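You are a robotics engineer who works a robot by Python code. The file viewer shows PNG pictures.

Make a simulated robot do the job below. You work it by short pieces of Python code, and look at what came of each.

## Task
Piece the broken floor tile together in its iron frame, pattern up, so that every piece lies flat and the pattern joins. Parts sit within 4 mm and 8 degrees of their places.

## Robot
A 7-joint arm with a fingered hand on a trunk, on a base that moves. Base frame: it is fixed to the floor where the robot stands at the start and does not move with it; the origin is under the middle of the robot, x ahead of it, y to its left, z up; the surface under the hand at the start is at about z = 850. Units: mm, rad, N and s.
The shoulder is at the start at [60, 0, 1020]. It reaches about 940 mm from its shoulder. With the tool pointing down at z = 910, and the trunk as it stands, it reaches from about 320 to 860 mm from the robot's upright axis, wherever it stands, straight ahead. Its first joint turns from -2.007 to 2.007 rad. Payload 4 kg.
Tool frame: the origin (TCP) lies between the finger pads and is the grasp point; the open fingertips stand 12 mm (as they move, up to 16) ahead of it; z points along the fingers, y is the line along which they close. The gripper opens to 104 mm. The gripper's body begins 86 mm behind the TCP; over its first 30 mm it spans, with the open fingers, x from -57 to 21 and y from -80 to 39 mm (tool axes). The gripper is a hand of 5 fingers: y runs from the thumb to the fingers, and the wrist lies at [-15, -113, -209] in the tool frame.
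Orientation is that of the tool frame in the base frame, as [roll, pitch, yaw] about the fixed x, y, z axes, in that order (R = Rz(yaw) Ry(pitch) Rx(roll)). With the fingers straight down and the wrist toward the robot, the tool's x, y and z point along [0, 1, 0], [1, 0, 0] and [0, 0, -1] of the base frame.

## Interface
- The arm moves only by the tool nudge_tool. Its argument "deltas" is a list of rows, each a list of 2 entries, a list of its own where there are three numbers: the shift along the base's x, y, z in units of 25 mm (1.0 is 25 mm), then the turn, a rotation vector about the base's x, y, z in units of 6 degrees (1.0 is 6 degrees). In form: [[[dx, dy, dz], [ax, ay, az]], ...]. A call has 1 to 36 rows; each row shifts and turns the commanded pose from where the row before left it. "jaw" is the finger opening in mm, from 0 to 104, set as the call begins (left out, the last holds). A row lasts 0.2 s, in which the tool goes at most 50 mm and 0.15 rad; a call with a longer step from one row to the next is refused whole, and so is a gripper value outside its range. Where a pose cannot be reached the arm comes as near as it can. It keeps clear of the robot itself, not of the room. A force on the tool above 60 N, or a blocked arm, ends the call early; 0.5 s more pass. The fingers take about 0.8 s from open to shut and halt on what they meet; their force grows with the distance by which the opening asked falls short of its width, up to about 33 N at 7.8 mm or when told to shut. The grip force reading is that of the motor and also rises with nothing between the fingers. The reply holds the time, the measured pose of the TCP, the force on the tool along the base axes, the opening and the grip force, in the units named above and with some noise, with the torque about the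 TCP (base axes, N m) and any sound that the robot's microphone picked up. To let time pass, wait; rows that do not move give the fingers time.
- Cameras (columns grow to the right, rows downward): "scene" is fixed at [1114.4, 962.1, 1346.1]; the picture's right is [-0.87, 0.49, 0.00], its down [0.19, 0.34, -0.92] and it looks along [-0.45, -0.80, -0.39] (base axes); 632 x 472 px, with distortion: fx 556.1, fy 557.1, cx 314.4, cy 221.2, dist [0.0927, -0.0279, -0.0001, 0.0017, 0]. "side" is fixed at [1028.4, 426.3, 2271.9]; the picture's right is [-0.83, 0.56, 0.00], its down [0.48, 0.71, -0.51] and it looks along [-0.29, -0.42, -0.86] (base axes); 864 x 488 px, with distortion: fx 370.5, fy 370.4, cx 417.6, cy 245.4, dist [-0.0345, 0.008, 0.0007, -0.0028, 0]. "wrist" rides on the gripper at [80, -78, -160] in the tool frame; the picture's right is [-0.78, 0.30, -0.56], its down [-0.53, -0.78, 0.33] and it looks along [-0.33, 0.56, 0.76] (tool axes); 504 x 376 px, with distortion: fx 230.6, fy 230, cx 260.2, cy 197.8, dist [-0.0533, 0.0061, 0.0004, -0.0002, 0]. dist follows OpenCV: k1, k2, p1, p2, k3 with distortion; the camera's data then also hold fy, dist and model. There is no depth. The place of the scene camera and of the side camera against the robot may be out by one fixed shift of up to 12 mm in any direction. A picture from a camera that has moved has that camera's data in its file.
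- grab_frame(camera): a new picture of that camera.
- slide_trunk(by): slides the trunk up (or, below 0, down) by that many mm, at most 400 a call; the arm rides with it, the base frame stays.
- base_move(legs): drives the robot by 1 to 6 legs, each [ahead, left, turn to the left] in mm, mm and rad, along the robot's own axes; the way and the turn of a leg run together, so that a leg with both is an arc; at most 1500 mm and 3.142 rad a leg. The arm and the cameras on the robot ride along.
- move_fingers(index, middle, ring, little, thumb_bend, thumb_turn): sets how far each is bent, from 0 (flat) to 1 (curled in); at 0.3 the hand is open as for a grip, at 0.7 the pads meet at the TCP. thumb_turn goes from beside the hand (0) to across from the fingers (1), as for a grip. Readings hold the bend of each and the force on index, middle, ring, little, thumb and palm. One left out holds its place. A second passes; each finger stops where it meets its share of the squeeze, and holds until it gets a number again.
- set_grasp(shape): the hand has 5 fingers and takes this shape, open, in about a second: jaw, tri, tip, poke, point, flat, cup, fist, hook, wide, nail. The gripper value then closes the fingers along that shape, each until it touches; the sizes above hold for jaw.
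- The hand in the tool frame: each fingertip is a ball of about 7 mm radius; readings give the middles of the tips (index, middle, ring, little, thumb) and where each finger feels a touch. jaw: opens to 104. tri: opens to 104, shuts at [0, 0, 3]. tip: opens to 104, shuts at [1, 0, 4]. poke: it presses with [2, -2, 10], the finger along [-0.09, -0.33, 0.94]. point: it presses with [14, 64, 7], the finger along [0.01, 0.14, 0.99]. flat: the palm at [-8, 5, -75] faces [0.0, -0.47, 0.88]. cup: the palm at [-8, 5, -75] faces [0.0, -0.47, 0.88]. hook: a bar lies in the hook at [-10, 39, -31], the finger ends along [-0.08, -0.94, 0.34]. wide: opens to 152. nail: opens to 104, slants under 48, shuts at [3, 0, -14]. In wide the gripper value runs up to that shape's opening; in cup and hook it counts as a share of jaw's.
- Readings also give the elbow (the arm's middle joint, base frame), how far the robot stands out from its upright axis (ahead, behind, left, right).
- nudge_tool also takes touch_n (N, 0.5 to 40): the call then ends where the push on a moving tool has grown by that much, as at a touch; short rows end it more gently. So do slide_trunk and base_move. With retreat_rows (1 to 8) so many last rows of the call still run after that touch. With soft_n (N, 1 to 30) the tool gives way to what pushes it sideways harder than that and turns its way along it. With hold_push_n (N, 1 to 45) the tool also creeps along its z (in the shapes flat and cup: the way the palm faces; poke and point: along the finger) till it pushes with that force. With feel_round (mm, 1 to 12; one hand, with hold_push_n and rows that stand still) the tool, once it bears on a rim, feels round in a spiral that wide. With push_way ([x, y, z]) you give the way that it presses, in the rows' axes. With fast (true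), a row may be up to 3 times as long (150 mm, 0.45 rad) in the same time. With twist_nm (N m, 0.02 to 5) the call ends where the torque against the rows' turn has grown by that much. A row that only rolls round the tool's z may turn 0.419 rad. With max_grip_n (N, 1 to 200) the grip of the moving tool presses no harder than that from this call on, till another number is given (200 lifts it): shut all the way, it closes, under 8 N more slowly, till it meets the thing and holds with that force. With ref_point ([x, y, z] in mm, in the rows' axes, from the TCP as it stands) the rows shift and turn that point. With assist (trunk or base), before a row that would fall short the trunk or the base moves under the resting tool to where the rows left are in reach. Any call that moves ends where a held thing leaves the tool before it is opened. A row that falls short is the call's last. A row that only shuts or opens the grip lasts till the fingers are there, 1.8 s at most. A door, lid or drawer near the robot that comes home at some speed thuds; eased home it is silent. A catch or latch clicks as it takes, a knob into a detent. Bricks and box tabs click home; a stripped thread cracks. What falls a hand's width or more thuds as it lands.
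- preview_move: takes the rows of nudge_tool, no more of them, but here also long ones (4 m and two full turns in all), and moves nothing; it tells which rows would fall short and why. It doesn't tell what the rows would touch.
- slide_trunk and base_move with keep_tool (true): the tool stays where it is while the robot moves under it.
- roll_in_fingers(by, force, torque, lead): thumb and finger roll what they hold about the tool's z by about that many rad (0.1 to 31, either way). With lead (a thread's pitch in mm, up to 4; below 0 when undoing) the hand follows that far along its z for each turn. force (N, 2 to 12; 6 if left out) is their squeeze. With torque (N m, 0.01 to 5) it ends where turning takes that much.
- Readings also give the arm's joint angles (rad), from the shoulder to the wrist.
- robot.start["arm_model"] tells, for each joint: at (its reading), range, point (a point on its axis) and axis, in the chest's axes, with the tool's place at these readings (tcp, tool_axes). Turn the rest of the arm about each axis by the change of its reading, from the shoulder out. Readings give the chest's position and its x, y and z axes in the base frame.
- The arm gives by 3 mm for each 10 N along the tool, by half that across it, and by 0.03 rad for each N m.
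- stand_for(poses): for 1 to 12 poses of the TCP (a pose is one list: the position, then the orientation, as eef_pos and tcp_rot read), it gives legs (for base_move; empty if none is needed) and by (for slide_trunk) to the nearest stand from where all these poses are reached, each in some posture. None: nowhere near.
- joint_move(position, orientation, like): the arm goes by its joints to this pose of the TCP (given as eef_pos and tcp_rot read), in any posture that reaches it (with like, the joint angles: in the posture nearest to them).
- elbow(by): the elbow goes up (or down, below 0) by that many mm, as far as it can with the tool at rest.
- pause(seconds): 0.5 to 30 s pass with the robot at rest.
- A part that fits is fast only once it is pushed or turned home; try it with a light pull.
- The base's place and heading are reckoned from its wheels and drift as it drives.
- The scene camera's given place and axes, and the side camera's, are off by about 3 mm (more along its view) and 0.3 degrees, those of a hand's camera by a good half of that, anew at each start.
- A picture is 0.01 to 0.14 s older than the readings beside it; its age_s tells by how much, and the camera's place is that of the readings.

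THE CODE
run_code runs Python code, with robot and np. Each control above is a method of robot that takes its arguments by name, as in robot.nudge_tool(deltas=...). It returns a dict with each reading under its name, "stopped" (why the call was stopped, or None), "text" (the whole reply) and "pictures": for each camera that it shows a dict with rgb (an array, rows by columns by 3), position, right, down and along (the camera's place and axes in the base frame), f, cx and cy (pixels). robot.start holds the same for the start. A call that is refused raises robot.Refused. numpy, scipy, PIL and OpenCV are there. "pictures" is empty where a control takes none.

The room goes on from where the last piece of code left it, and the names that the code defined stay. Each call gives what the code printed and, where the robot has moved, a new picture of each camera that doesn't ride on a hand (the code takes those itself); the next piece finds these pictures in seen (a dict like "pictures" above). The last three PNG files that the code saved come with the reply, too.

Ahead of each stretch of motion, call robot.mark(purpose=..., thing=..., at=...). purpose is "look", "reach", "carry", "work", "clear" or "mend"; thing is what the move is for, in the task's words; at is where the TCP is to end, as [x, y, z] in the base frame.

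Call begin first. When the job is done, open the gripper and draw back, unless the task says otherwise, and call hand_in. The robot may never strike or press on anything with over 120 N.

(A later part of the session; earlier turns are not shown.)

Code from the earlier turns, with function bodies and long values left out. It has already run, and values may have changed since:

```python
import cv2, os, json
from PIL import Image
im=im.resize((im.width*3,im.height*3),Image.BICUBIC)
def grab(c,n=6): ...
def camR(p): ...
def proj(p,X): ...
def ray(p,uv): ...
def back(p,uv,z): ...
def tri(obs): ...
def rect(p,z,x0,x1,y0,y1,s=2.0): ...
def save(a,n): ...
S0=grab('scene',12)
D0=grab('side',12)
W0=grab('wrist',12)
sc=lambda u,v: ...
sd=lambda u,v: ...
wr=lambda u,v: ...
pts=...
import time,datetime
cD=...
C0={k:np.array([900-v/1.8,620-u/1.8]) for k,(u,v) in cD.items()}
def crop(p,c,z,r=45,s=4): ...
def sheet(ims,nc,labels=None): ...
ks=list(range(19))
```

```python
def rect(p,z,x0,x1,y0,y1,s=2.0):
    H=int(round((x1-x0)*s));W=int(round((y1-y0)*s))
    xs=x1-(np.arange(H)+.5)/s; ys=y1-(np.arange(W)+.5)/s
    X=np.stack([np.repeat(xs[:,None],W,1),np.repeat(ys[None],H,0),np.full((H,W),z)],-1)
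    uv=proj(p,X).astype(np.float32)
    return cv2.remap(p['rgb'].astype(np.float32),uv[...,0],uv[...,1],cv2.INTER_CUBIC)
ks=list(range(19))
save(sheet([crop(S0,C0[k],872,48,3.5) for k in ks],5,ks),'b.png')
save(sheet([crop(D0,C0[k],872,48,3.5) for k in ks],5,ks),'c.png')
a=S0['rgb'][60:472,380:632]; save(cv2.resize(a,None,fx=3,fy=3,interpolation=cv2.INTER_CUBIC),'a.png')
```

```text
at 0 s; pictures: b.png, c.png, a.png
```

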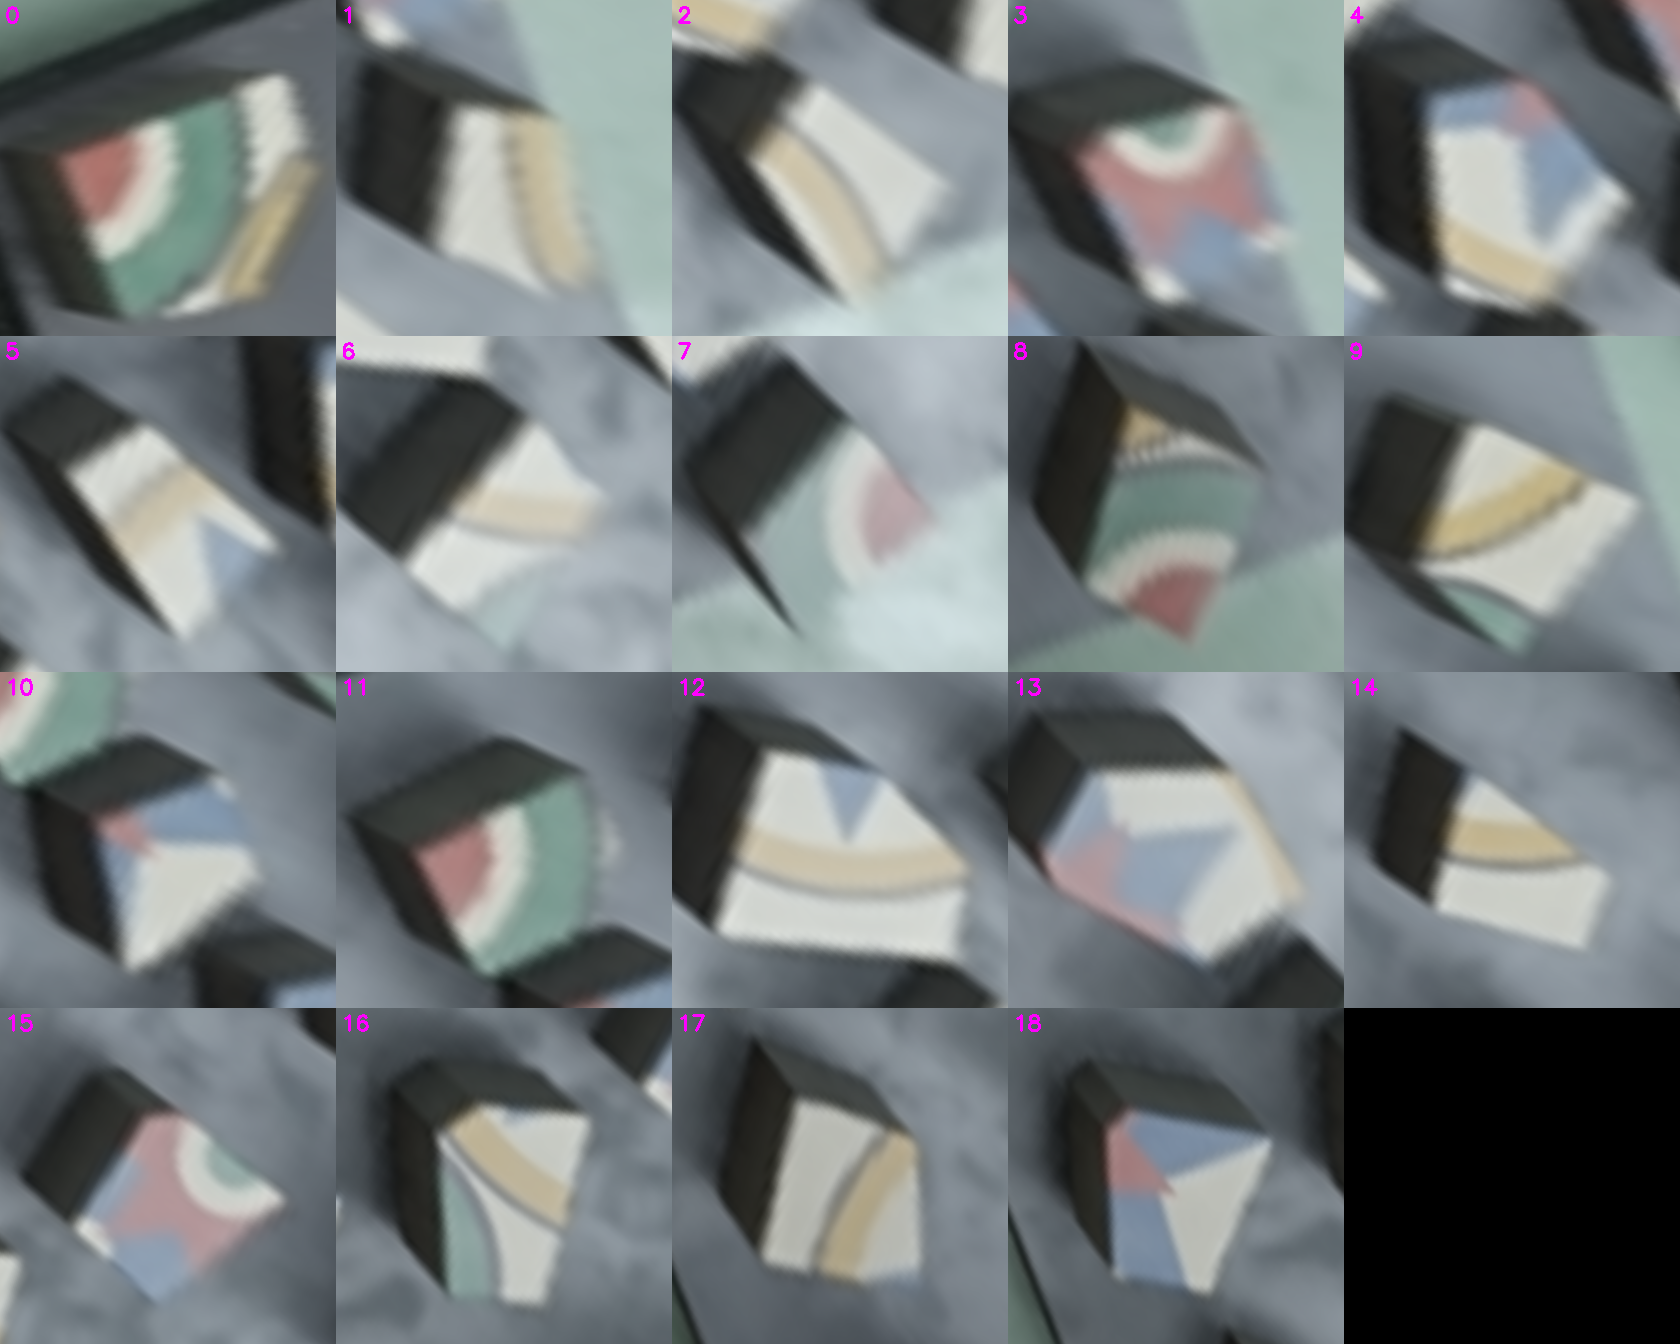

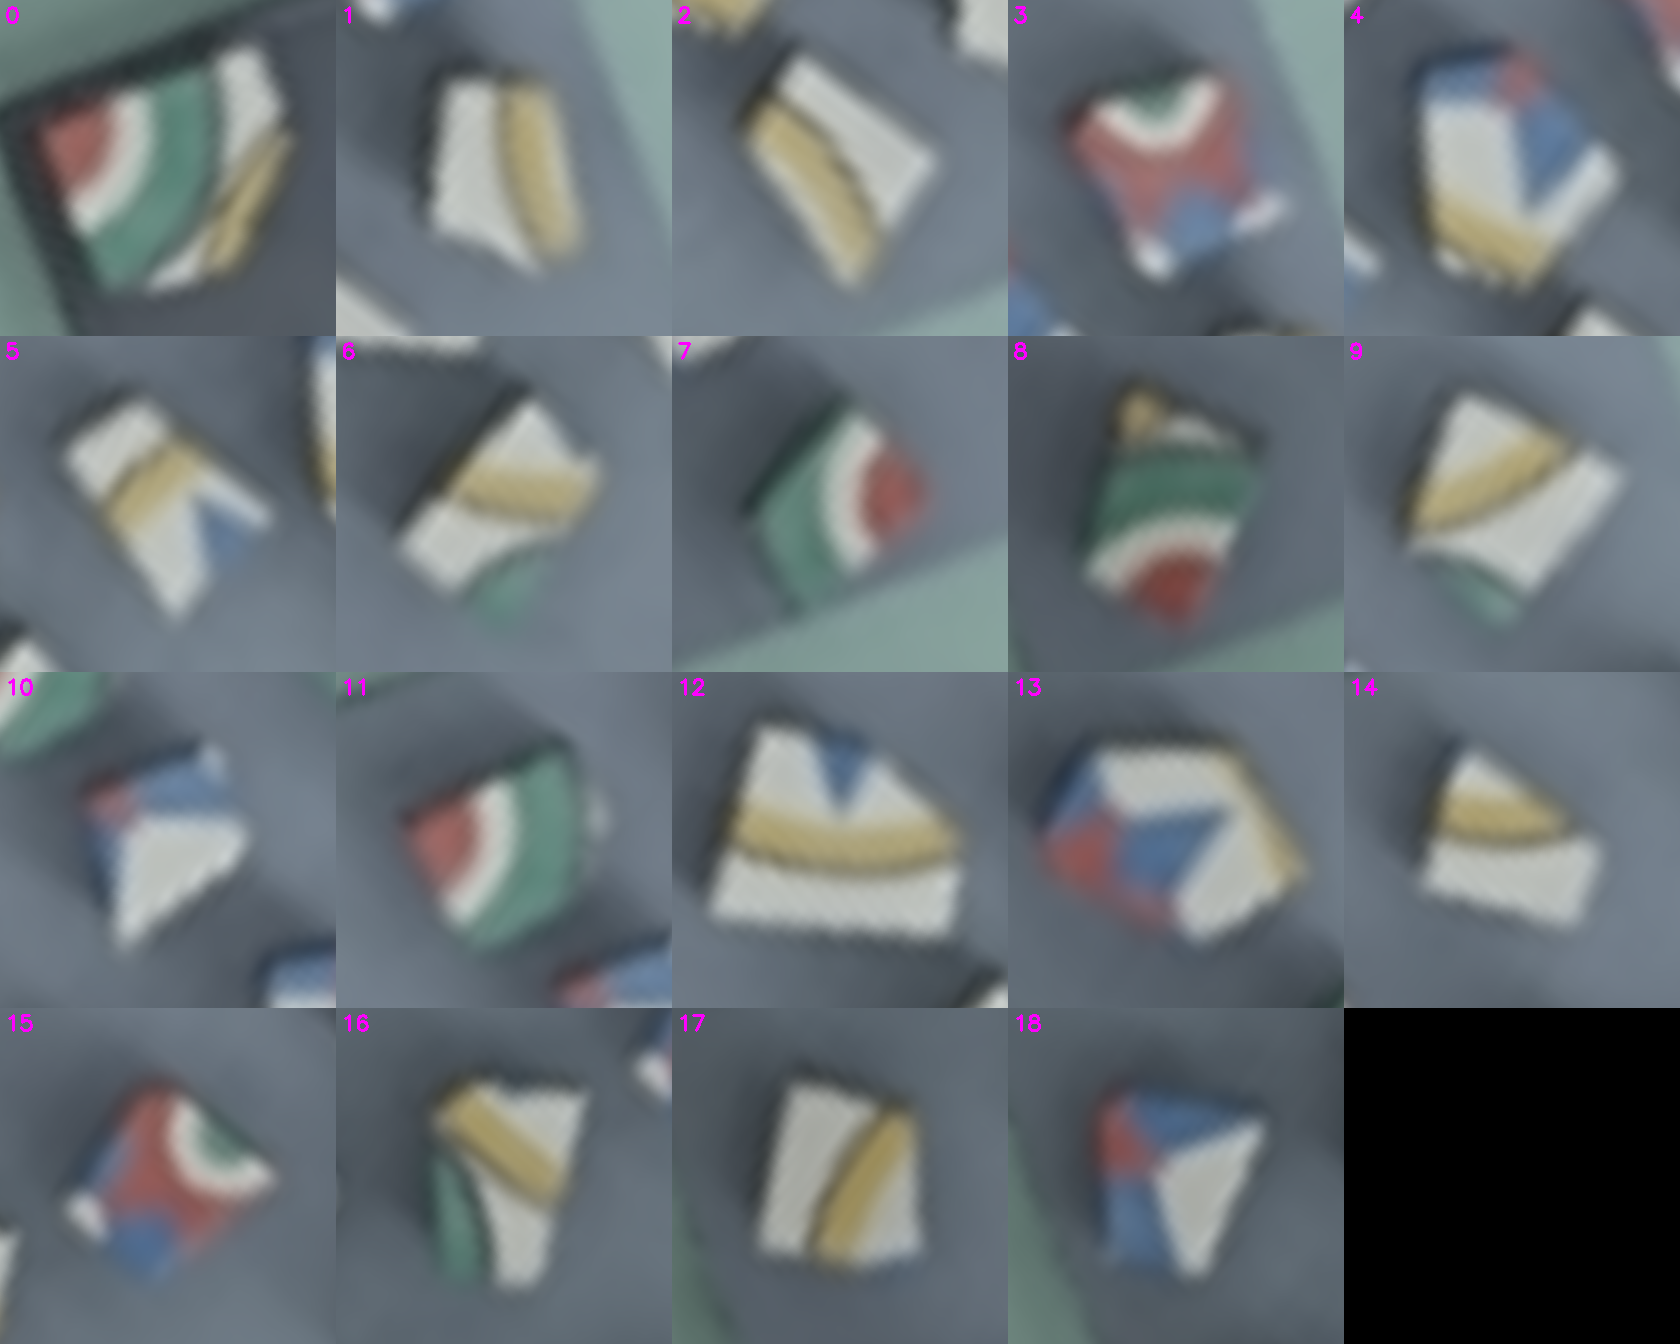

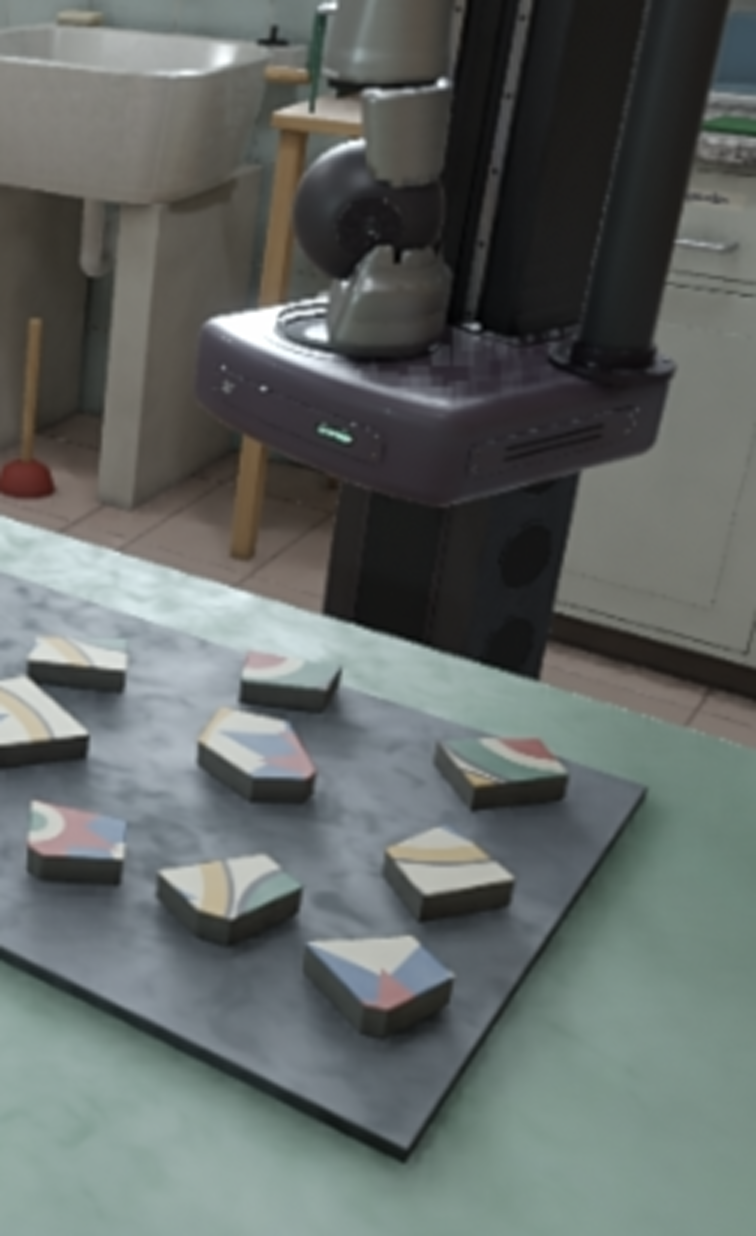

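```python
# rough outlines clicked in the side-camera crops (sheet px)
cl={0:[(40,122),(248,42),(290,132),(228,272),(108,293)],
1:[(448,78),(551,80),(586,245),(548,275),(431,228)],
2:[(797,50),(940,160),(854,290),(744,130)],
3:[(1066,135),(1078,108),(1233,65),(1288,210),(1155,282)],
4:[(1424,70),(1528,45),(1622,170),(1528,290),(1436,262)],
5:[(62,452),(145,396),(275,520),(178,618)],
6:[(532,397),(603,470),(520,635),(399,547)],
7:[(850,402),(930,502),(800,615),(748,510)],
8:[(1135,385),(1265,442),(1195,628),(1082,572)],
9:[(1465,390),(1627,470),(1512,630),(1405,540)],
10:[(80,790),(212,742),(250,835),(120,950)],
11:[(402,820),(568,738),(608,820),(565,905),(478,952)],
12:[(762,722),(872,740),(962,835),(950,935),(708,915)],
13:[(1095,748),(1232,745),(1306,870),(1200,945),(1050,880),(1040,845)],
14:[(1468,748),(1602,848),(1580,927),(1420,885)],
15:[(148,1085),(172,1080),(275,1180),(155,1282),(66,1210)],
16:[(470,1082),(590,1090),(542,1288),(440,1280),(432,1115)],
17:[(792,1082),(915,1112),(925,1260),(862,1268),(758,1248)],
18:[(1122,1090),(1266,1122),(1205,1278),(1105,1258),(1098,1110)]}
PW={}
for k,v in cl.items():
    v=np.array(v,float)-[k%5*336,k//5*336]
    PW[k]=np.c_[C0[k][0]+48-v[:,1]/3.5,C0[k][1]+48-v[:,0]/3.5]
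def area(P): return 0.5*np.sum(P[:,0]*np.roll(P[:,1],-1)-P[:,1]*np.roll(P[:,0],-1))
def ccw(P): return P if area(P)>0 else P[::-1].copy()
PW={k:ccw(v) for k,v in PW.items()}
print({k:round(area(v)) for k,v in PW.items()}, sum(area(v) for v in PW.values()))
def sdpoly(P,Q):
    E=np.roll(P,-1,0)-P; N=np.c_[E[:,1],-E[:,0]]/np.linalg.norm(E,axis=1)[:,None]
    return np.max(Q@N.T-np.sum(N*P,1),-1)
PAT=dict(g=9.5,w=17.5,rv=27,rt=45,bv=42,bt=73,y0=77,y1=87,k1=89,H=102,cr=20,cw=30,cg=48,ck=50.5,ph=0.)
COL=np.array([[190,190,180],[72,125,100],[160,78,70],[72,105,155],[182,160,80],[55,55,52]],float) # white green red blue yellow black
def star(r,a,rt,rv):
    a=np.abs((a+np.pi/8)%(np.pi/4)-np.pi/8)
    x=r*np.cos(a);y=r*np.sin(a); vx=rv*np.cos(np.pi/8);vy=rv*np.sin(np.pi/8)
    n=np.array([vy,rt-vx]);n/=np.linalg.norm(n)
    return (x-rt)*n[0]+y*n[1]
def pattern(Q,pa,b=0.5):
    # returns weights of the 6 colours
    r=np.hypot(Q[...,0],Q[...,1]); a=np.arctan2(Q[...,1],Q[...,0])
    rc=np.hypot(np.abs(Q[...,0])-pa['H'],np.abs(Q[...,1])-pa['H'])
    s=lambda d: 0.5-0.5*np.tanh(d/b*0.85)
    Wt=np.zeros(Q.shape[:-1]+(6,))
    bl=s(star(r,a+pa['ph'],pa['bt'],pa['bv'])); rd=s(star(r,a+pa['ph']+np.pi/8,pa['rt'],pa['rv']))
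    w=s(r-pa['w']); g=s(r-pa['g'])
    Wt[...,3]=bl*(1-rd); Wt[...,2]=rd*(1-w); Wt[...,1]=g
    y0,y1,k1=s(r-pa['y0']),s(r-pa['y1']),s(r-pa['k1'])
    Wt[...,4]=y1-y0; Wt[...,5]=k1-y1
    cr,cw,cg,ck=[s(rc-pa[k]) for k in('cr','cw','cg','ck')]
    Wt[...,2]+=cr; Wt[...,1]+=cg-cw; Wt[...,5]+=ck-cg
    Wt[...,0]=1-Wt.sum(-1)
    return Wt
def R2(a): return np.array([[np.cos(a),-np.sin(a)],[np.sin(a),np.cos(a)]])
g=np.stack(np.meshgrid(np.arange(-104,104,.25),np.arange(-104,104,.25)),-1)
save(pattern(g,PAT)@COL,'a.png')
# brute-force pattern pose per piece on the side picture
def samp(p,X):
    uv=proj(p,X).astype(np.float32).reshape(-1,1,2)
    out=[cv2.remap(p['rgb'].astype(np.float32),uv[i:i+30000,:,0],uv[i:i+30000,:,1],cv2.INTER_CUBIC) for i in range(0,len(uv),30000)]
    return np.concatenate(out).reshape(-1,3)
gg=np.stack(np.meshgrid(np.arange(-160,160,1.),np.arange(-160,160,1.),indexing='ij'),-1)
TEX=cv2.GaussianBlur((pattern(gg,PAT)@COL).astype(np.float32),(0,0),2.5)
POSE={}
for k in range(19):
    P=PW[k]; c=P.mean(0)
    q=np.stack(np.meshgrid(np.arange(-48,48,3.),np.arange(-48,48,3.)),-1).reshape(-1,2)+c
    q=q[sdpoly(P,q)<-3]; col=samp(D0,np.c_[q,np.full(len(q),872)])
    cs=np.stack(np.meshgrid(np.arange(0,95,2.),np.arange(0,95,2.)),-1).reshape(-1,2)
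    best=[]
    for a in np.radians(np.arange(0,360,4)):
        T=cs[:,None]+((q-c)@R2(a).T)[None]
        ti=np.round(T+160).astype(int)
        e=((TEX[ti[...,0],ti[...,1]]-col)**2).mean((1,2))
        out=np.maximum(np.abs(cs[:,None]+((P-c)@R2(a).T)[None]).max((1,2))-103,0)
        e=e+out**2*10
        i=e.argmin(); best.append((e[i],a,cs[i]))
    best.sort(key=lambda t:t[0]); e,a,t=best[0]
    POSE[k]=(a,t,c); print(k,round(e),round(np.degrees(a)),t,[(round(b[0]),round(np.degrees(b[1])),b[2].tolist()) for b in best[1:4]])
```

```text
{0: 3251, 1: 1868, 2: 1850, 3: 2355, 4: 2687, 5: 1838, 6: 1944, 7: 1566, 8: 2133, 9: 2309, 10: 1612, 11: 2019, 12: 3183, 13: 2928, 14: 1499, 15: 1808, 16: 2086, 17: 1964, 18: 1847} 40747.18367346932
0 378 336 [76. 72.] [(389, 340, [76.0, 70.0]), (548, 332, [74.0, 72.0]), (628, 344, [76.0, 70.0])]
1 239 276 [82. 30.] [(245, 280, [80.0, 34.0]), (288, 272, [82.0, 30.0]), (314, 284, [80.0, 34.0])]
2 252 128 [22. 84.] [(267, 124, [24.0, 84.0]), (288, 120, [28.0, 82.0]), (302, 132, [20.0, 84.0])]
3 611 252 [ 4. 20.] [(626, 248, [4.0, 20.0]), (634, 208, [18.0, 12.0]), (636, 204, [18.0, 12.0])]
4 215 284 [10. 60.] [(224, 288, [10.0, 60.0]), (225, 236, [50.0, 34.0]), (226, 240, [50.0, 34.0])]
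5 181 328 [76.  8.] [(194, 324, [76.0, 8.0]), (197, 332, [76.0, 10.0]), (219, 320, [76.0, 6.0])]
6 258 224 [72. 48.] [(267, 228, [72.0, 48.0]), (267, 220, [74.0, 48.0]), (314, 216, [74.0, 48.0])]
7 220 140 [86. 80.] [(249, 136, [86.0, 80.0]), (327, 132, [84.0, 80.0]), (327, 144, [86.0, 80.0])]
8 509 208 [76. 82.] [(518, 204, [76.0, 84.0]), (603, 212, [78.0, 80.0]), (605, 200, [74.0, 84.0])]
9 205 216 [38. 80.] [(227, 220, [38.0, 80.0]), (275, 212, [36.0, 80.0]), (350, 224, [38.0, 80.0])]
10 185 204 [14. 52.] [(189, 160, [48.0, 26.0]), (193, 208, [16.0, 52.0]), (201, 164, [48.0, 26.0])]
11 440 328 [80. 78.] [(449, 332, [82.0, 76.0]), (513, 336, [82.0, 76.0]), (536, 324, [80.0, 78.0])]
12 143 184 [76.  4.] [(207, 188, [74.0, 4.0]), (220, 272, [0.0, 76.0]), (237, 180, [76.0, 2.0])]
13 145 104 [30. 36.] [(149, 60, [46.0, 4.0]), (164, 108, [30.0, 36.0]), (166, 56, [46.0, 4.0])]
14 97 196 [86. 30.] [(119, 192, [86.0, 30.0]), (128, 200, [86.0, 30.0]), (187, 204, [84.0, 32.0])]
15 228 260 [20.  6.] [(229, 308, [10.0, 20.0]), (233, 264, [20.0, 8.0]), (248, 304, [10.0, 18.0])]
16 233 272 [54. 70.] [(244, 276, [54.0, 70.0]), (259, 280, [56.0, 70.0]), (309, 268, [54.0, 70.0])]
17 449 12 [18. 80.] [(452, 8, [26.0, 78.0]), (481, 4, [26.0, 78.0]), (489, 16, [18.0, 80.0])]
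18 196 136 [40. 16.] [(198, 184, [18.0, 40.0]), (207, 140, [42.0, 16.0]), (209, 180, [16.0, 40.0])]
at 0 s; pictures: a.png
```

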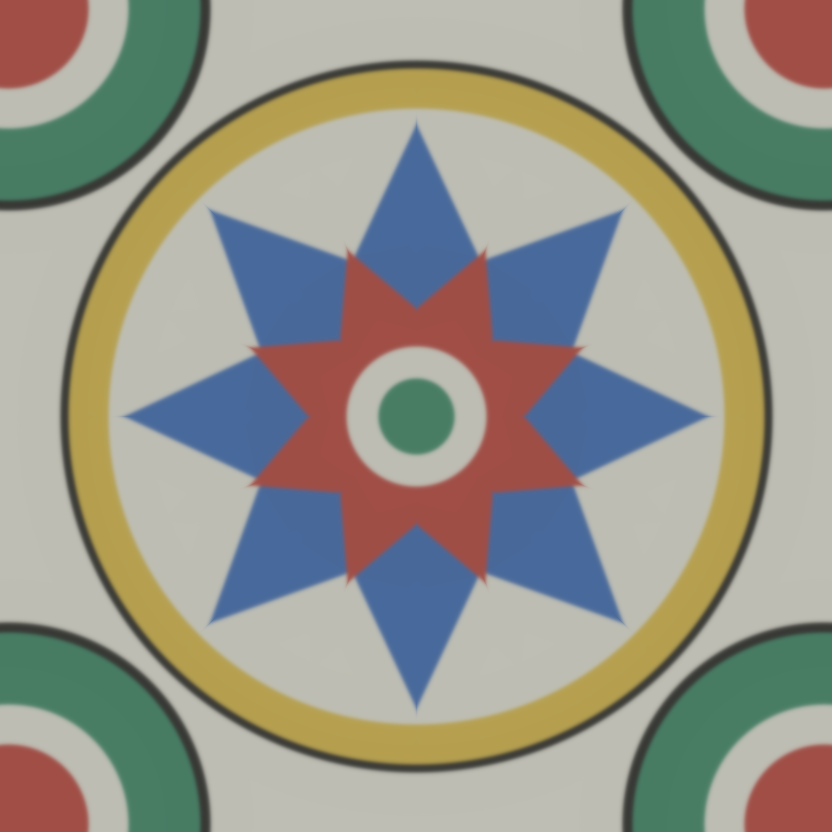

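```python
PT={k:(PW[k]-POSE[k][2])@R2(POSE[k][0]).T+POSE[k][1] for k in range(19)}
G=np.stack(np.meshgrid(np.arange(-101,102,2.),np.arange(-101,102,2.),indexing='ij'),-1).reshape(-1,2)
cand={}
for k in range(19):
    cand[k]=[]
    for j in range(8):
        if k==0 and j: continue
        if j%2 and k not in (3,4,10,13,15,18): continue
        P=PT[k]@R2(j*np.pi/4).T
        cand[k].append((j,(sdpoly(P,G)<-0.5).astype(np.float32)))
rng=np.random.default_rng(0); sols={}
for trial in range(40):
    ch={k:rng.integers(len(cand[k])) for k in cand}
    cov=sum(cand[k][ch[k]][1] for k in cand)
    for it,T in enumerate(np.geomspace(150,3,2500)):
        k=rng.integers(1,19); cov=cov-cand[k][ch[k]][1]
        e=np.array([m@cov for j,m in cand[k]]); pr=np.exp(-(e-e.min())/T); pr/=pr.sum()
        ch[k]=rng.choice(len(e),p=pr); cov=cov+cand[k][ch[k]][1]
    sols[tuple(cand[k][ch[k]][0] for k in range(19))]=float(np.sum(cov*(cov-1)/2)*4)
ss=sorted(sols.items(),key=lambda t:t[1]); print(ss[:5])
J=ss[0][0]
def drawtile(Ps,s=4,pa=None):
    g=np.stack(np.meshgrid(np.arange(-110,110,1/s),-np.arange(-110,110,1/s)),-1)
    im=np.ascontiguousarray((pattern(g,pa or PAT)@COL).astype(np.uint8))
    for k,P in Ps.items():
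        q=np.c_[P[:,0]+110,110-P[:,1]]*s
        cv2.polylines(im,[np.round(q*16).astype(np.int32)],True,(255,0,255),1,cv2.LINE_AA,4)
        cv2.putText(im,str(k),tuple(int(v) for v in q.mean(0)-[10,-8]),cv2.FONT_HERSHEY_SIMPLEX,0.9,(0,0,0),2)
    return im
PT={k:PT[k]@R2(J[k]*np.pi/4).T for k in PT}
TH={k:POSE[k][0]+J[k]*np.pi/4 for k in PT}  # world->tile turn
save(drawtile(PT),'a.png')
print({k:round((np.degrees(TH[k]-TH[0])+180)%360-180) for k in PT})
```

```text
[((0, 2, 0, 6, 5, 0, 4, 2, 4, 6, 1, 6, 4, 4, 6, 3, 2, 4, 1), 1152.0), ((0, 6, 2, 2, 1, 4, 4, 6, 2, 4, 5, 4, 0, 0, 2, 7, 6, 0, 5), 1160.0), ((0, 6, 0, 2, 1, 4, 4, 6, 4, 4, 5, 2, 0, 0, 2, 7, 6, 2, 5), 1428.0), ((0, 6, 0, 2, 1, 4, 4, 4, 6, 2, 5, 2, 0, 0, 2, 7, 6, 4, 5), 1600.0), ((0, 6, 4, 6, 5, 0, 4, 2, 4, 6, 1, 6, 4, 4, 2, 3, 2, 0, 1), 1684.0)]
{0: 0, 1: 30, 2: 152, 3: -174, 4: 173, 5: -8, 6: 68, 7: -106, 8: 52, 9: 150, 10: -87, 11: -98, 12: 28, 13: -52, 14: 130, 15: 59, 16: 26, 17: -144, 18: -155}
at 0 s; pictures: a.png
```

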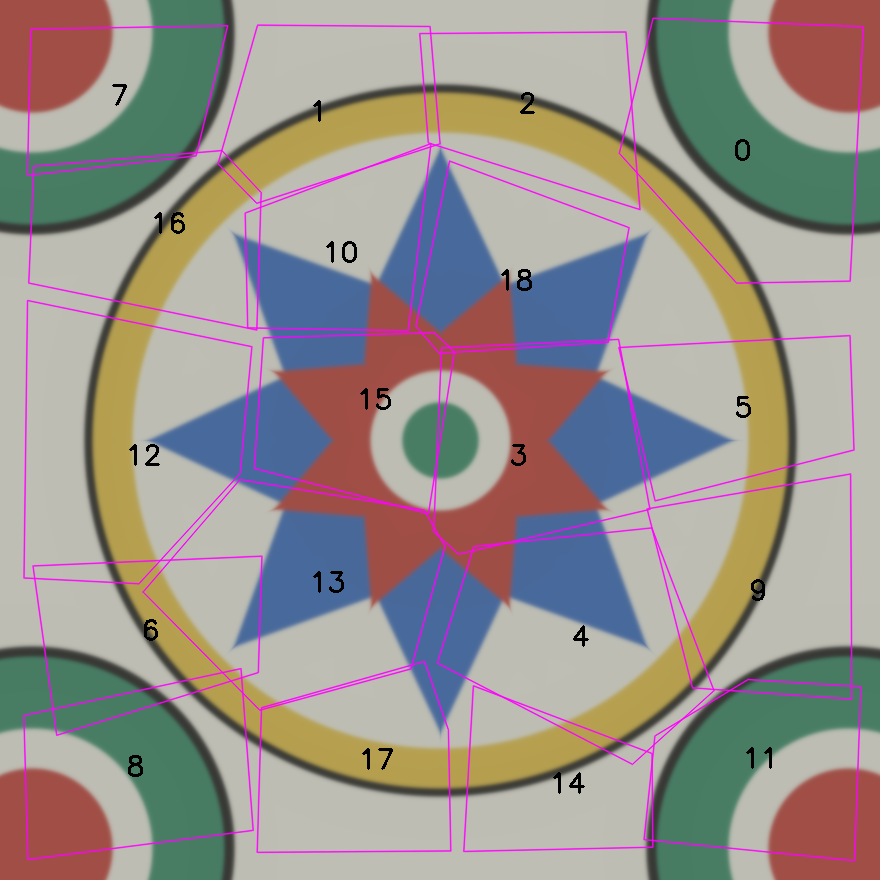

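```python
PT0={k:(PW[k]-POSE[k][2])@R2(POSE[k][0]).T+POSE[k][1] for k in range(19)}
def cost(J):
    cov=sum((sdpoly(PT0[k]@R2(J[k]*np.pi/4).T,G)<-0.5).astype(float) for k in range(19)); return np.sum(cov*(cov-1)/2)*4
J=(0,6,4,2,1,4,4,6,4,2,5,2,0,0,2,7,6,0,5); print(cost(J))
PT={k:PT0[k]@R2(J[k]*np.pi/4).T for k in PT0}
TH={k:POSE[k][0]+J[k]*np.pi/4 for k in PT}
save(drawtile(PT),'a.png')
print({k:round((np.degrees(TH[k]-TH[0])+180)%360-180) for k in PT})
a=W0['rgb'][0:376,0:300]; save(cv2.resize(W0['rgb'][220:376,0:300],None,fx=5,fy=5,interpolation=cv2.INTER_CUBIC),'b.png')
save(cv2.resize(D0['rgb'][180:400,400:660],None,fx=5,fy=5,interpolation=cv2.INTER_CUBIC),'c.png')
```

```text
504.0
{0: 0, 1: -150, 2: -28, 3: 6, 4: -7, 5: 172, 6: 68, 7: 74, 8: 52, 9: -30, 10: 93, 11: 82, 12: -152, 13: 128, 14: -50, 15: -121, 16: -154, 17: 36, 18: 25}
at 0 s; pictures: a.png, b.png, c.png
```

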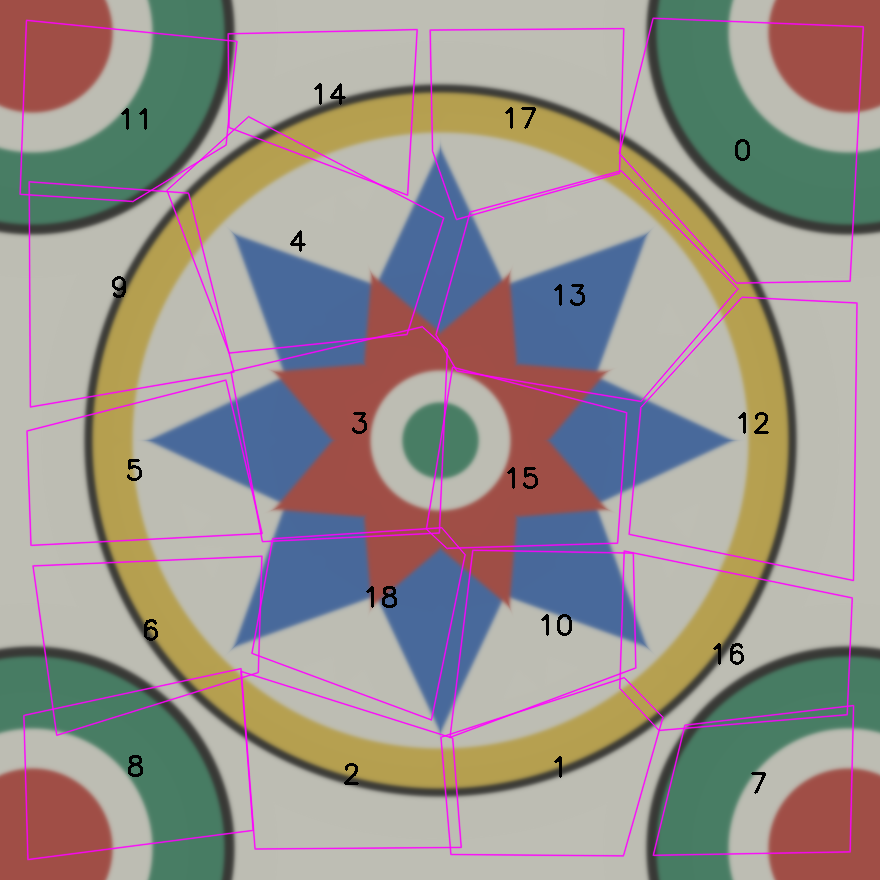

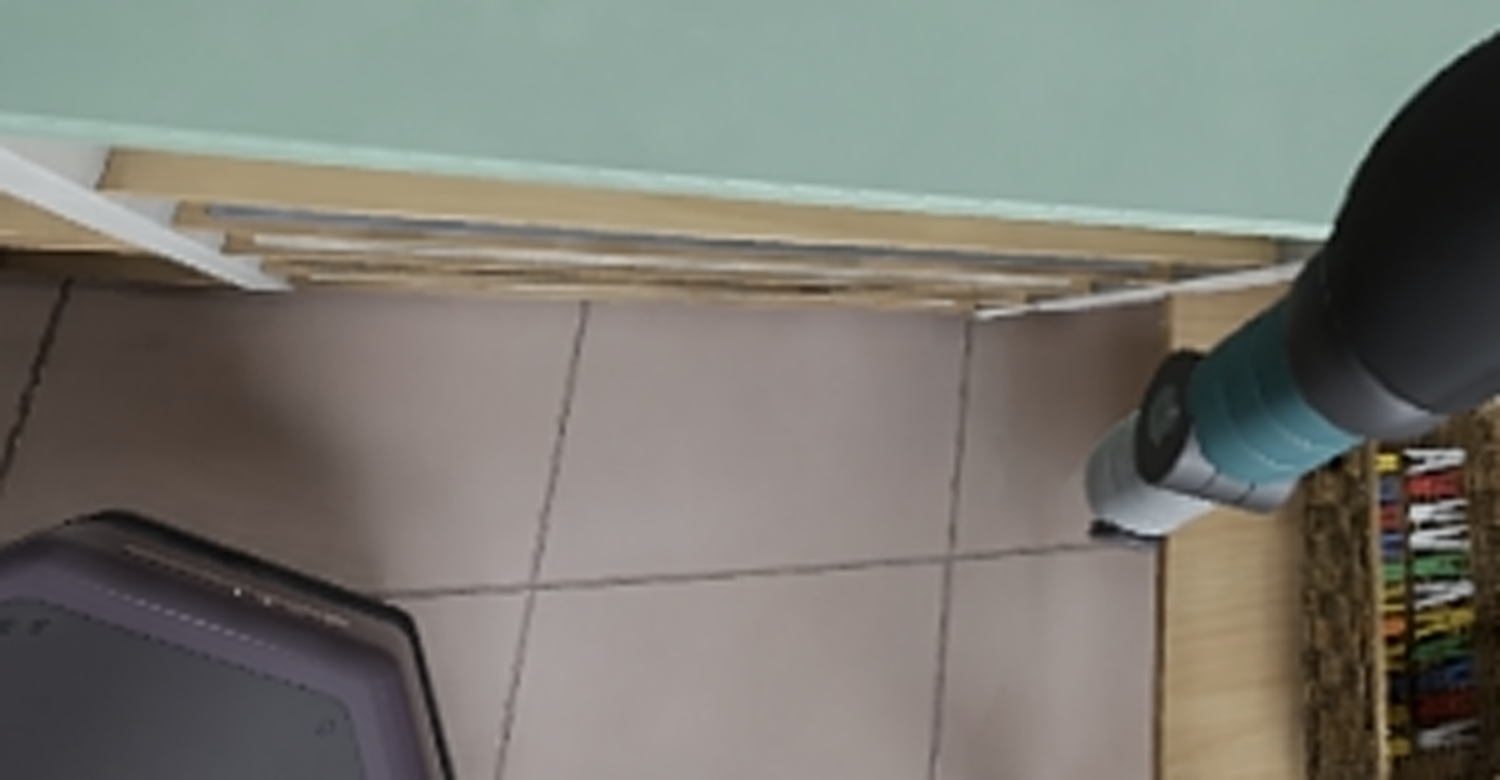

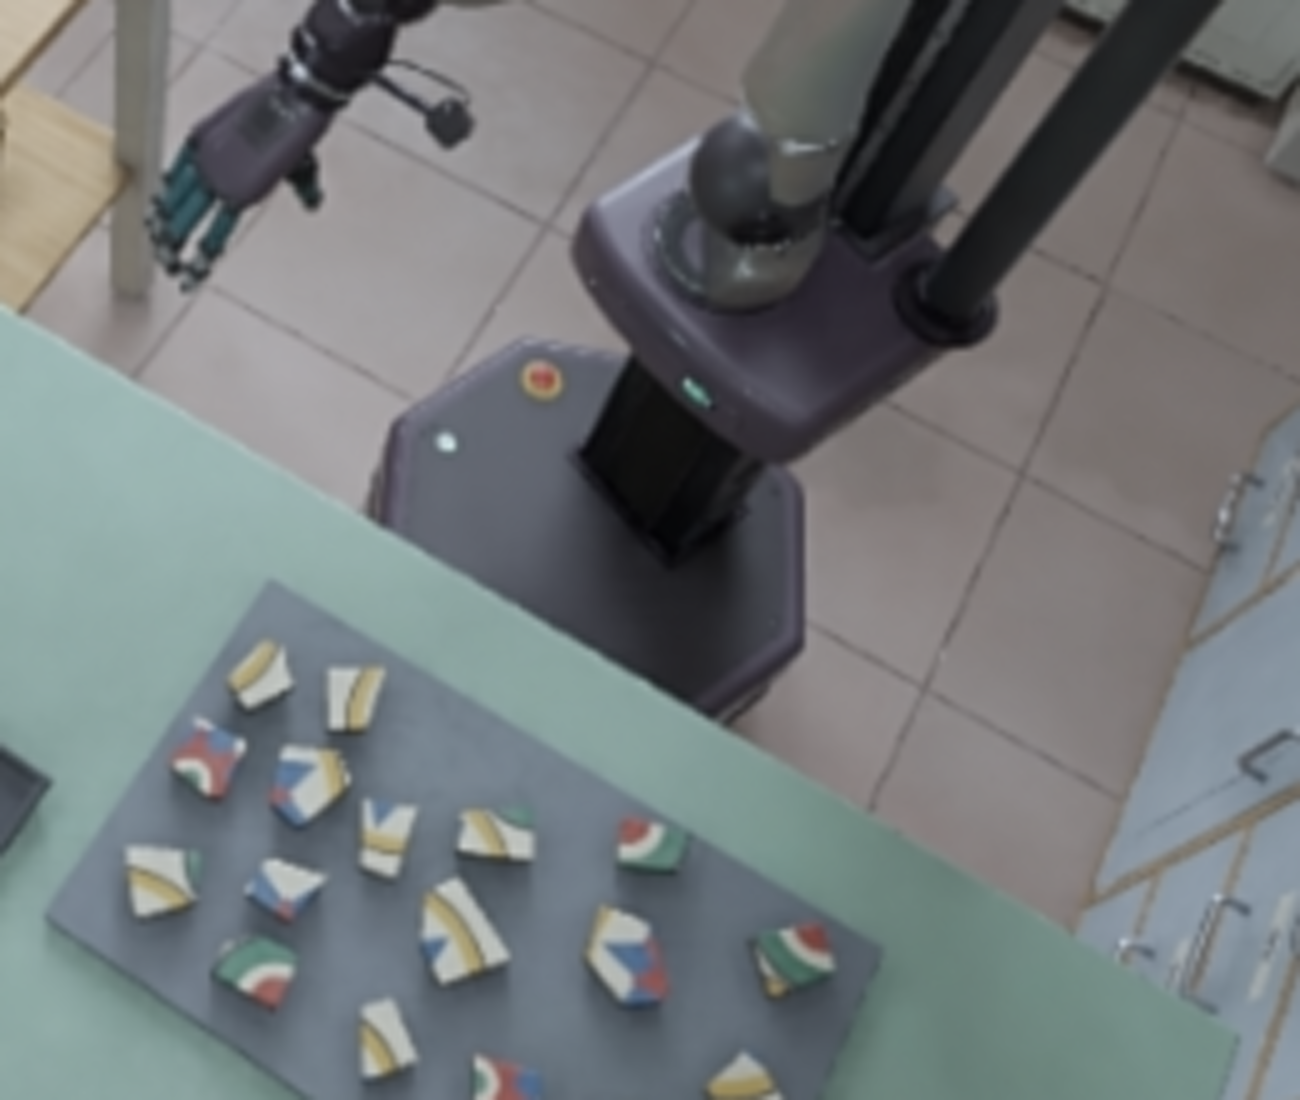

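```python
AN=np.radians(21.7); NT=R2(-AN)   # world xy -> (n,t)
nt=lambda X: np.round(np.asarray(X)[...,:2]@NT.T)
print('leg feet',nt(back(W0,[(57,277.6),(196,283)],0)))
print('table edge',nt(back(W0,[(0,243),(130,256),(265,267)],850)))
print('table corners side',nt(back(D0,[(379,227),(286,333),(646,386)],850)))
print('shelf edge z?',[nt(back(W0,[(21,258),(255,272)],z)) for z in (300,450,600,700)])
print('wood table corners',nt(back(D0,[(442,150),(363,243),(168,122),(262,57)],800)), 'leg foot',nt(back(D0,[(427,238)],0)))
print('wood lower shelf corner',[nt(back(W0,[(233,279),(232,370)],z)) for z in (150,250,350)])
print(tri([(S0,(337,137)),(D0,(442,150))]))
print('pieces',{k:nt(PW[k].mean(0)).tolist() for k in PW})
FC=np.mean([[885.3,-150.8],[804.5,50.8],[1005.3,130.3],[1085.9,-71.2]],0); print(FC,nt(FC))
AM=robot.start['arm_model']
AX=np.array(AM['axis']);AX/=np.linalg.norm(AX,axis=1)[:,None];PP=np.array(AM['point']);Q0=np.array(AM['at']);QR=np.array(AM['range'])
def rodr(a,t):
    K=np.array([[0,-a[2],a[1]],[a[2],0,-a[0]],[-a[1],a[0],0]]); return np.eye(3)+np.sin(t)*K+(1-np.cos(t))*K@K
def fk(q):
    R=np.eye(3);t=np.zeros(3);pts=[];axs=[]
    for i in range(7):
        pts.append(R@PP[i]+t); axs.append(R@AX[i])
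        Ri=rodr(AX[i],q[i]-Q0[i]); t=t+R@(PP[i]-Ri@PP[i]); R=R@Ri
    return R@np.array(AM['tcp'])+t,R@np.array(AM['tool_axes']).T,np.array(pts),np.array(axs)
p,R,pts,axs=fk(Q0); print(R.T@(pts[5]-p),R.T@(pts[6]-p),R.T@axs[6])
p,R,pts,axs=fk(np.zeros(7)); print(np.round(pts),np.round(axs,2))
print(robot.preview_move(deltas=[[[14,0,-9],[0,0,0]]])['text'])
```

```text
leg feet [[ 430.  -51.]
 [ 429. -656.]]
table edge [[ 427.  -84.]
 [ 426. -246.]
 [ 424. -517.]]
table corners side [[ 429. -659.]
 [1032. -661.]
 [ 440.  584.]]
shelf edge z? [array([[ 467.,   16.],
       [ 471., -843.]]), array([[ 452.,  -18.],
       [ 455., -747.]]), array([[ 436.,  -53.],
       [ 439., -650.]]), array([[ 426.,  -76.],
       [ 428., -586.]])]
wood table corners [[ -193.  -703.]
 [  518.  -691.]
 [  504. -2157.]
 [ -255. -2169.]] leg foot [[ -97. -718.]]
wood lower shelf corner [array([[ 446., -802.],
       [  37., -809.]]), array([[ 439., -750.],
       [  66., -757.]]), array([[ 432., -698.],
       [  95., -704.]])]
(array([ 113.13775667, -679.02521481,  855.97206891]), [array([-1.1,  0.2]), array([ 0.7, -0.1])])
pieces {0: [952.0, -294.0], 1: [608.0, -160.0], 2: [588.0, -90.0], 3: [695.0, -156.0], 4: [665.0, -85.0], 5: [669.0, -15.0], 6: [618.0, 54.0], 7: [563.0, 159.0], 8: [579.0, 282.0], 9: [789.0, -137.0], 10: [746.0, -59.0], 11: [804.0, -48.0], 12: [703.0, 61.0], 13: [649.0, 184.0], 14: [795.0, 56.0], 15: [785.0, 147.0], 16: [772.0, 225.0], 17: [683.0, 292.0], 18: [784.0, 302.0]}
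[945.25  -10.225] [ 874. -359.]
[ -14.98409 -113.3715  -209.23251] [ -15.0162   -71.33288 -153.3862 ] [-5.92684753e-05  6.01806759e-01  7.98642625e-01]
[[  59.   -0. -100.]
 [  59.   -0.    0.]
 [  59.   -0.  105.]
 [  59.   -0.  350.]
 [  59.   -1.  462.]
 [  59.   -1.  700.]
 [  59.   -1.  770.]] [[ 0.  0. -1.]
 [-0.  1.  0.]
 [-0. -0.  1.]
 [ 0.  1.  0.]
 [-0. -0.  1.]
 [-0.  1.  0.]
 [-0. -0.  1.]]
every row is in reach
fingertips at the last pose, as now bent (base frame): [[904.0, -135.0, 896.0], [905.0, -152.0, 895.0], [905.0, -169.0, 899.0], [903.0, -184.0, 918.0], [787.0, -141.0, 897.0]]
at 0 s; pictures: scene, side
```

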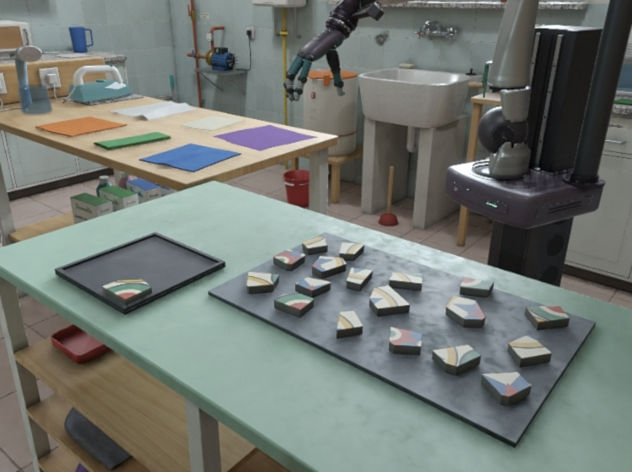

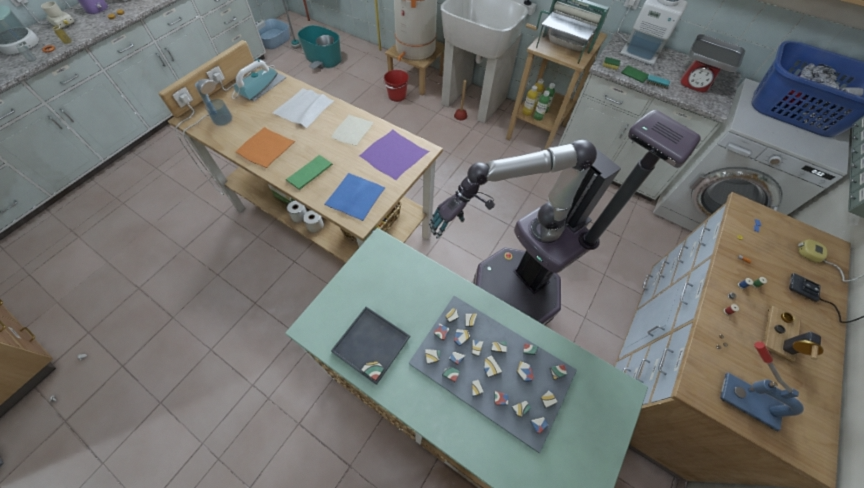

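```python
def centroid(P):
    Q=np.roll(P,-1,0); c=P[:,0]*Q[:,1]-P[:,1]*Q[:,0]; return ((P+Q)*c[:,None]).sum(0)/(3*c.sum())
def hit(P,o,d):
    # exit of ray o+s d from convex ccw P: s, edge index, normal, distance to the nearer corner
    E=np.roll(P,-1,0)-P; L=np.linalg.norm(E,axis=1); N=np.c_[E[:,1],-E[:,0]]/L[:,None]
    dn=N@d; s=np.where(dn>1e-6,(np.sum(N*P,1)-N@o)/np.where(dn>1e-6,dn,1),1e9); i=s.argmin()
    u=(o+s[i]*d-P[i])@E[i]/L[i]
    return s[i],i,N[i],min(u,L[i]-u)
def pinches(P,maxa=20,mc=7):
    c=centroid(P); out=[]
    for a in range(0,360,3):
        d=np.array([np.cos(np.radians(a)),np.sin(np.radians(a))])
        s1,i1,n1,m1=hit(P,c,d); s2,i2,n2,m2=hit(P,c,-d)
        an=np.degrees(np.arccos(min(n1@d,-n2@d)))
        if an<=maxa and min(m1,m2)>=mc: out.append((a,an,s1+s2))
    return out
FA=np.radians(21.8)
def wristxy(c,ang,tilt=0):
    y=np.array([np.cos(ang),np.sin(ang)]); x=np.array([-y[1],y[0]])
    return c+x*(-15*np.cos(tilt)+209*np.sin(tilt))-113.4*y
SN=135+59
def trange(w,Lm=682):
    d=Lm**2-(w[0]-SN)**2
    return (w[1]-np.sqrt(d),w[1]+np.sqrt(d)) if d>0 else None
for k in range(1,19):
    cT=centroid(PT[k]); cp=NT@centroid(PW[k]); cq=NT@(FC+R2(FA)@cT); dl=TH[k]+FA
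    rows=[]
    for a,an,w in pinches(PT[k]):
        aq=np.radians(a)+FA-AN; ap=aq-dl
        r1=trange(wristxy(cp,ap)); r2=trange(wristxy(cq,aq))
        if r1 and r2: rows.append((a,round(an),round(w),round(r1[0]),round(r2[1])))
    print(k,np.round(cp),np.round(cq),round((np.degrees(dl)+180)%360-180))
    # groups
    grp=[]
    for r in rows:
        if grp and r[0]-grp[-1][-1][0]<=3: grp[-1].append(r)
        else: grp.append([r])
    for g_ in grp:
        b=min(g_,key=lambda r:r[1]); c=max(g_,key=lambda r:r[4]-r[3])
        print('    best',b,' widest',c)
```

```text
1 [ 611. -160.] [ 902. -443.] -152
    best (0, 16, 50, -636, -125)  widest (0, 16, 50, -636, -125)
    best (279, 9, 38, -828, -241)  widest (288, 18, 39, -817, -164)
    best (357, 13, 50, -644, -118)  widest (357, 13, 50, -644, -118)
2 [586. -91.] [ 851. -443.] -30
    best (3, 2, 51, -775, -53)  widest (0, 5, 52, -772, -46)
    best (81, 9, 36, -706, -363)  widest (72, 18, 36, -727, -309)
    best (261, 9, 36, -583, -154)  widest (270, 17, 36, -601, -97)
    best (357, 8, 52, -769, -39)  widest (345, 20, 55, -754, -16)
3 [ 692. -159.] [ 851. -359.] 4
    best (3, 7, 50, -736, 31)  widest (0, 10, 50, -731, 38)
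    best (93, 10, 48, -724, -400)  widest (84, 19, 49, -744, -303)
    best (279, 6, 48, -540, 25)  widest (291, 18, 49, -568, 62)
    best (357, 13, 50, -725, 45)  widest (351, 19, 51, -713, 57)
4 [665. -85.] [ 839. -310.] -9
    best (78, 18, 50, -683, -179)  widest (78, 18, 50, -683, -179)
    best (258, 18, 50, -474, -3)  widest (261, 18, 50, -480, 17)
5 [668. -15.] [ 800. -367.] 170
    best (6, 7, 54, -330, 75)  widest (0, 13, 55, -335, 89)
    best (99, 6, 34, -449, -238)  widest (87, 17, 35, -422, -187)
    best (279, 6, 34, -552, 112)  widest (273, 11, 34, -570, 96)
    best (357, 16, 55, -338, 96)  widest (354, 19, 56, -341, 102)
6 [617.  55.] [ 801. -407.] 66
    best (3, 5, 54, -431, 42)  widest (0, 8, 54, -425, 49)
    best (99, 8, 36, -613, -280)  widest (90, 17, 37, -604, -241)
    best (279, 8, 36, -323, 71)  widest (291, 19, 37, -325, 94)
    best (357, 11, 55, -419, 55)  widest (357, 11, 55, -419, 55)
7 [562. 158.] [ 955. -445.] 72
    best (0, 14, 45, -342, -247)  widest (0, 14, 45, -342, -247)
    best (351, 8, 45, -326, -226)  widest (345, 14, 45, -317, -217)
8 [579. 282.] [ 799. -441.] 50
    best (3, 1, 56, -260, 9)  widest (0, 4, 56, -254, 16)
    best (99, 3, 38, -415, -310)  widest (84, 18, 40, -407, -247)
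    best (279, 3, 38, -137, 39)  widest (297, 20, 40, -149, 69)
    best (357, 7, 56, -247, 23)  widest (348, 16, 58, -229, 41)
9 [ 789. -138.] [ 794. -322.] -32
    best (6, 8, 46, -667, 127)  widest (0, 14, 46, -668, 141)
    best (93, 7, 51, -335, -153)  widest (81, 19, 52, -432, -107)
    best (273, 7, 51, -499, 151)  widest (285, 19, 52, -535, 179)
    best (357, 17, 46, -667, 147)  widest (357, 17, 46, -667, 147)
10 [746. -58.] [ 900. -406.] 91
    best (0, 7, 43, -363, -84)  widest (3, 10, 43, -372, -91)
    best (279, 11, 37, -192, -186)  widest (288, 19, 38, -198, -118)
    best (357, 4, 43, -355, -77)  widest (357, 4, 43, -355, -77)
11 [806. -45.] [ 794. -276.] 80
    best (0, 6, 52, -299, 186)  widest (12, 18, 54, -341, 157)
    best (78, 8, 43, -522, -51)  widest (69, 17, 44, -504, -19)
    best (357, 3, 52, -288, 193)  widest (357, 3, 52, -288, 193)
12 [702.  66.] [ 954. -359.] -154
    best (0, 5, 54, -261, -156)  widest (0, 5, 54, -261, -156)
13 [647. 179.] [ 909. -322.] 126
    best (336, 17, 63, -162, 25)  widest (336, 17, 63, -162, 25)
14 [796.  58.] [ 846. -273.] -52
    best (0, 3, 46, -451, 129)  widest (0, 3, 46, -451, 129)
    best (72, 19, 33, -95, -129)  widest (72, 19, 33, -95, -129)
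    best (261, 12, 33, -319, 30)  widest (267, 18, 33, -336, 67)
    best (357, 3, 46, -455, 136)  widest (342, 18, 48, -463, 164)
15 [781. 148.] [ 896. -366.] -123
    best (0, 9, 47, -105, -36)  widest (0, 9, 47, -105, -36)
    best (273, 18, 40, -391, -210)  widest (273, 18, 40, -391, -210)
    best (354, 3, 46, -146, -23)  widest (339, 17, 48, -232, 2)
16 [769. 224.] [ 947. -410.] -156
    best (354, 4, 57, 137, -174)  widest (342, 16, 59, 29, -155)
17 [687. 292.] [ 895. -277.] 34
    best (0, 2, 47, -217, 54)  widest (0, 2, 47, -217, 54)
    best (279, 9, 42, -32, -32)  widest (288, 18, 43, -49, 27)
    best (357, 4, 47, -210, 61)  widest (357, 4, 47, -210, 61)
18 [781. 300.] [ 855. -402.] 23
    best (0, 12, 48, -158, -11)  widest (0, 12, 48, -158, -11)
    best (81, 13, 40, -220, -339)  widest (75, 19, 40, -228, -299)
    best (261, 13, 40, 153, -132)  widest (267, 17, 40, 131, -88)
    best (348, 2, 48, -127, 14)  widest (357, 9, 48, -150, -4)
at 0 s; pictures: none, as the robot has not moved
```

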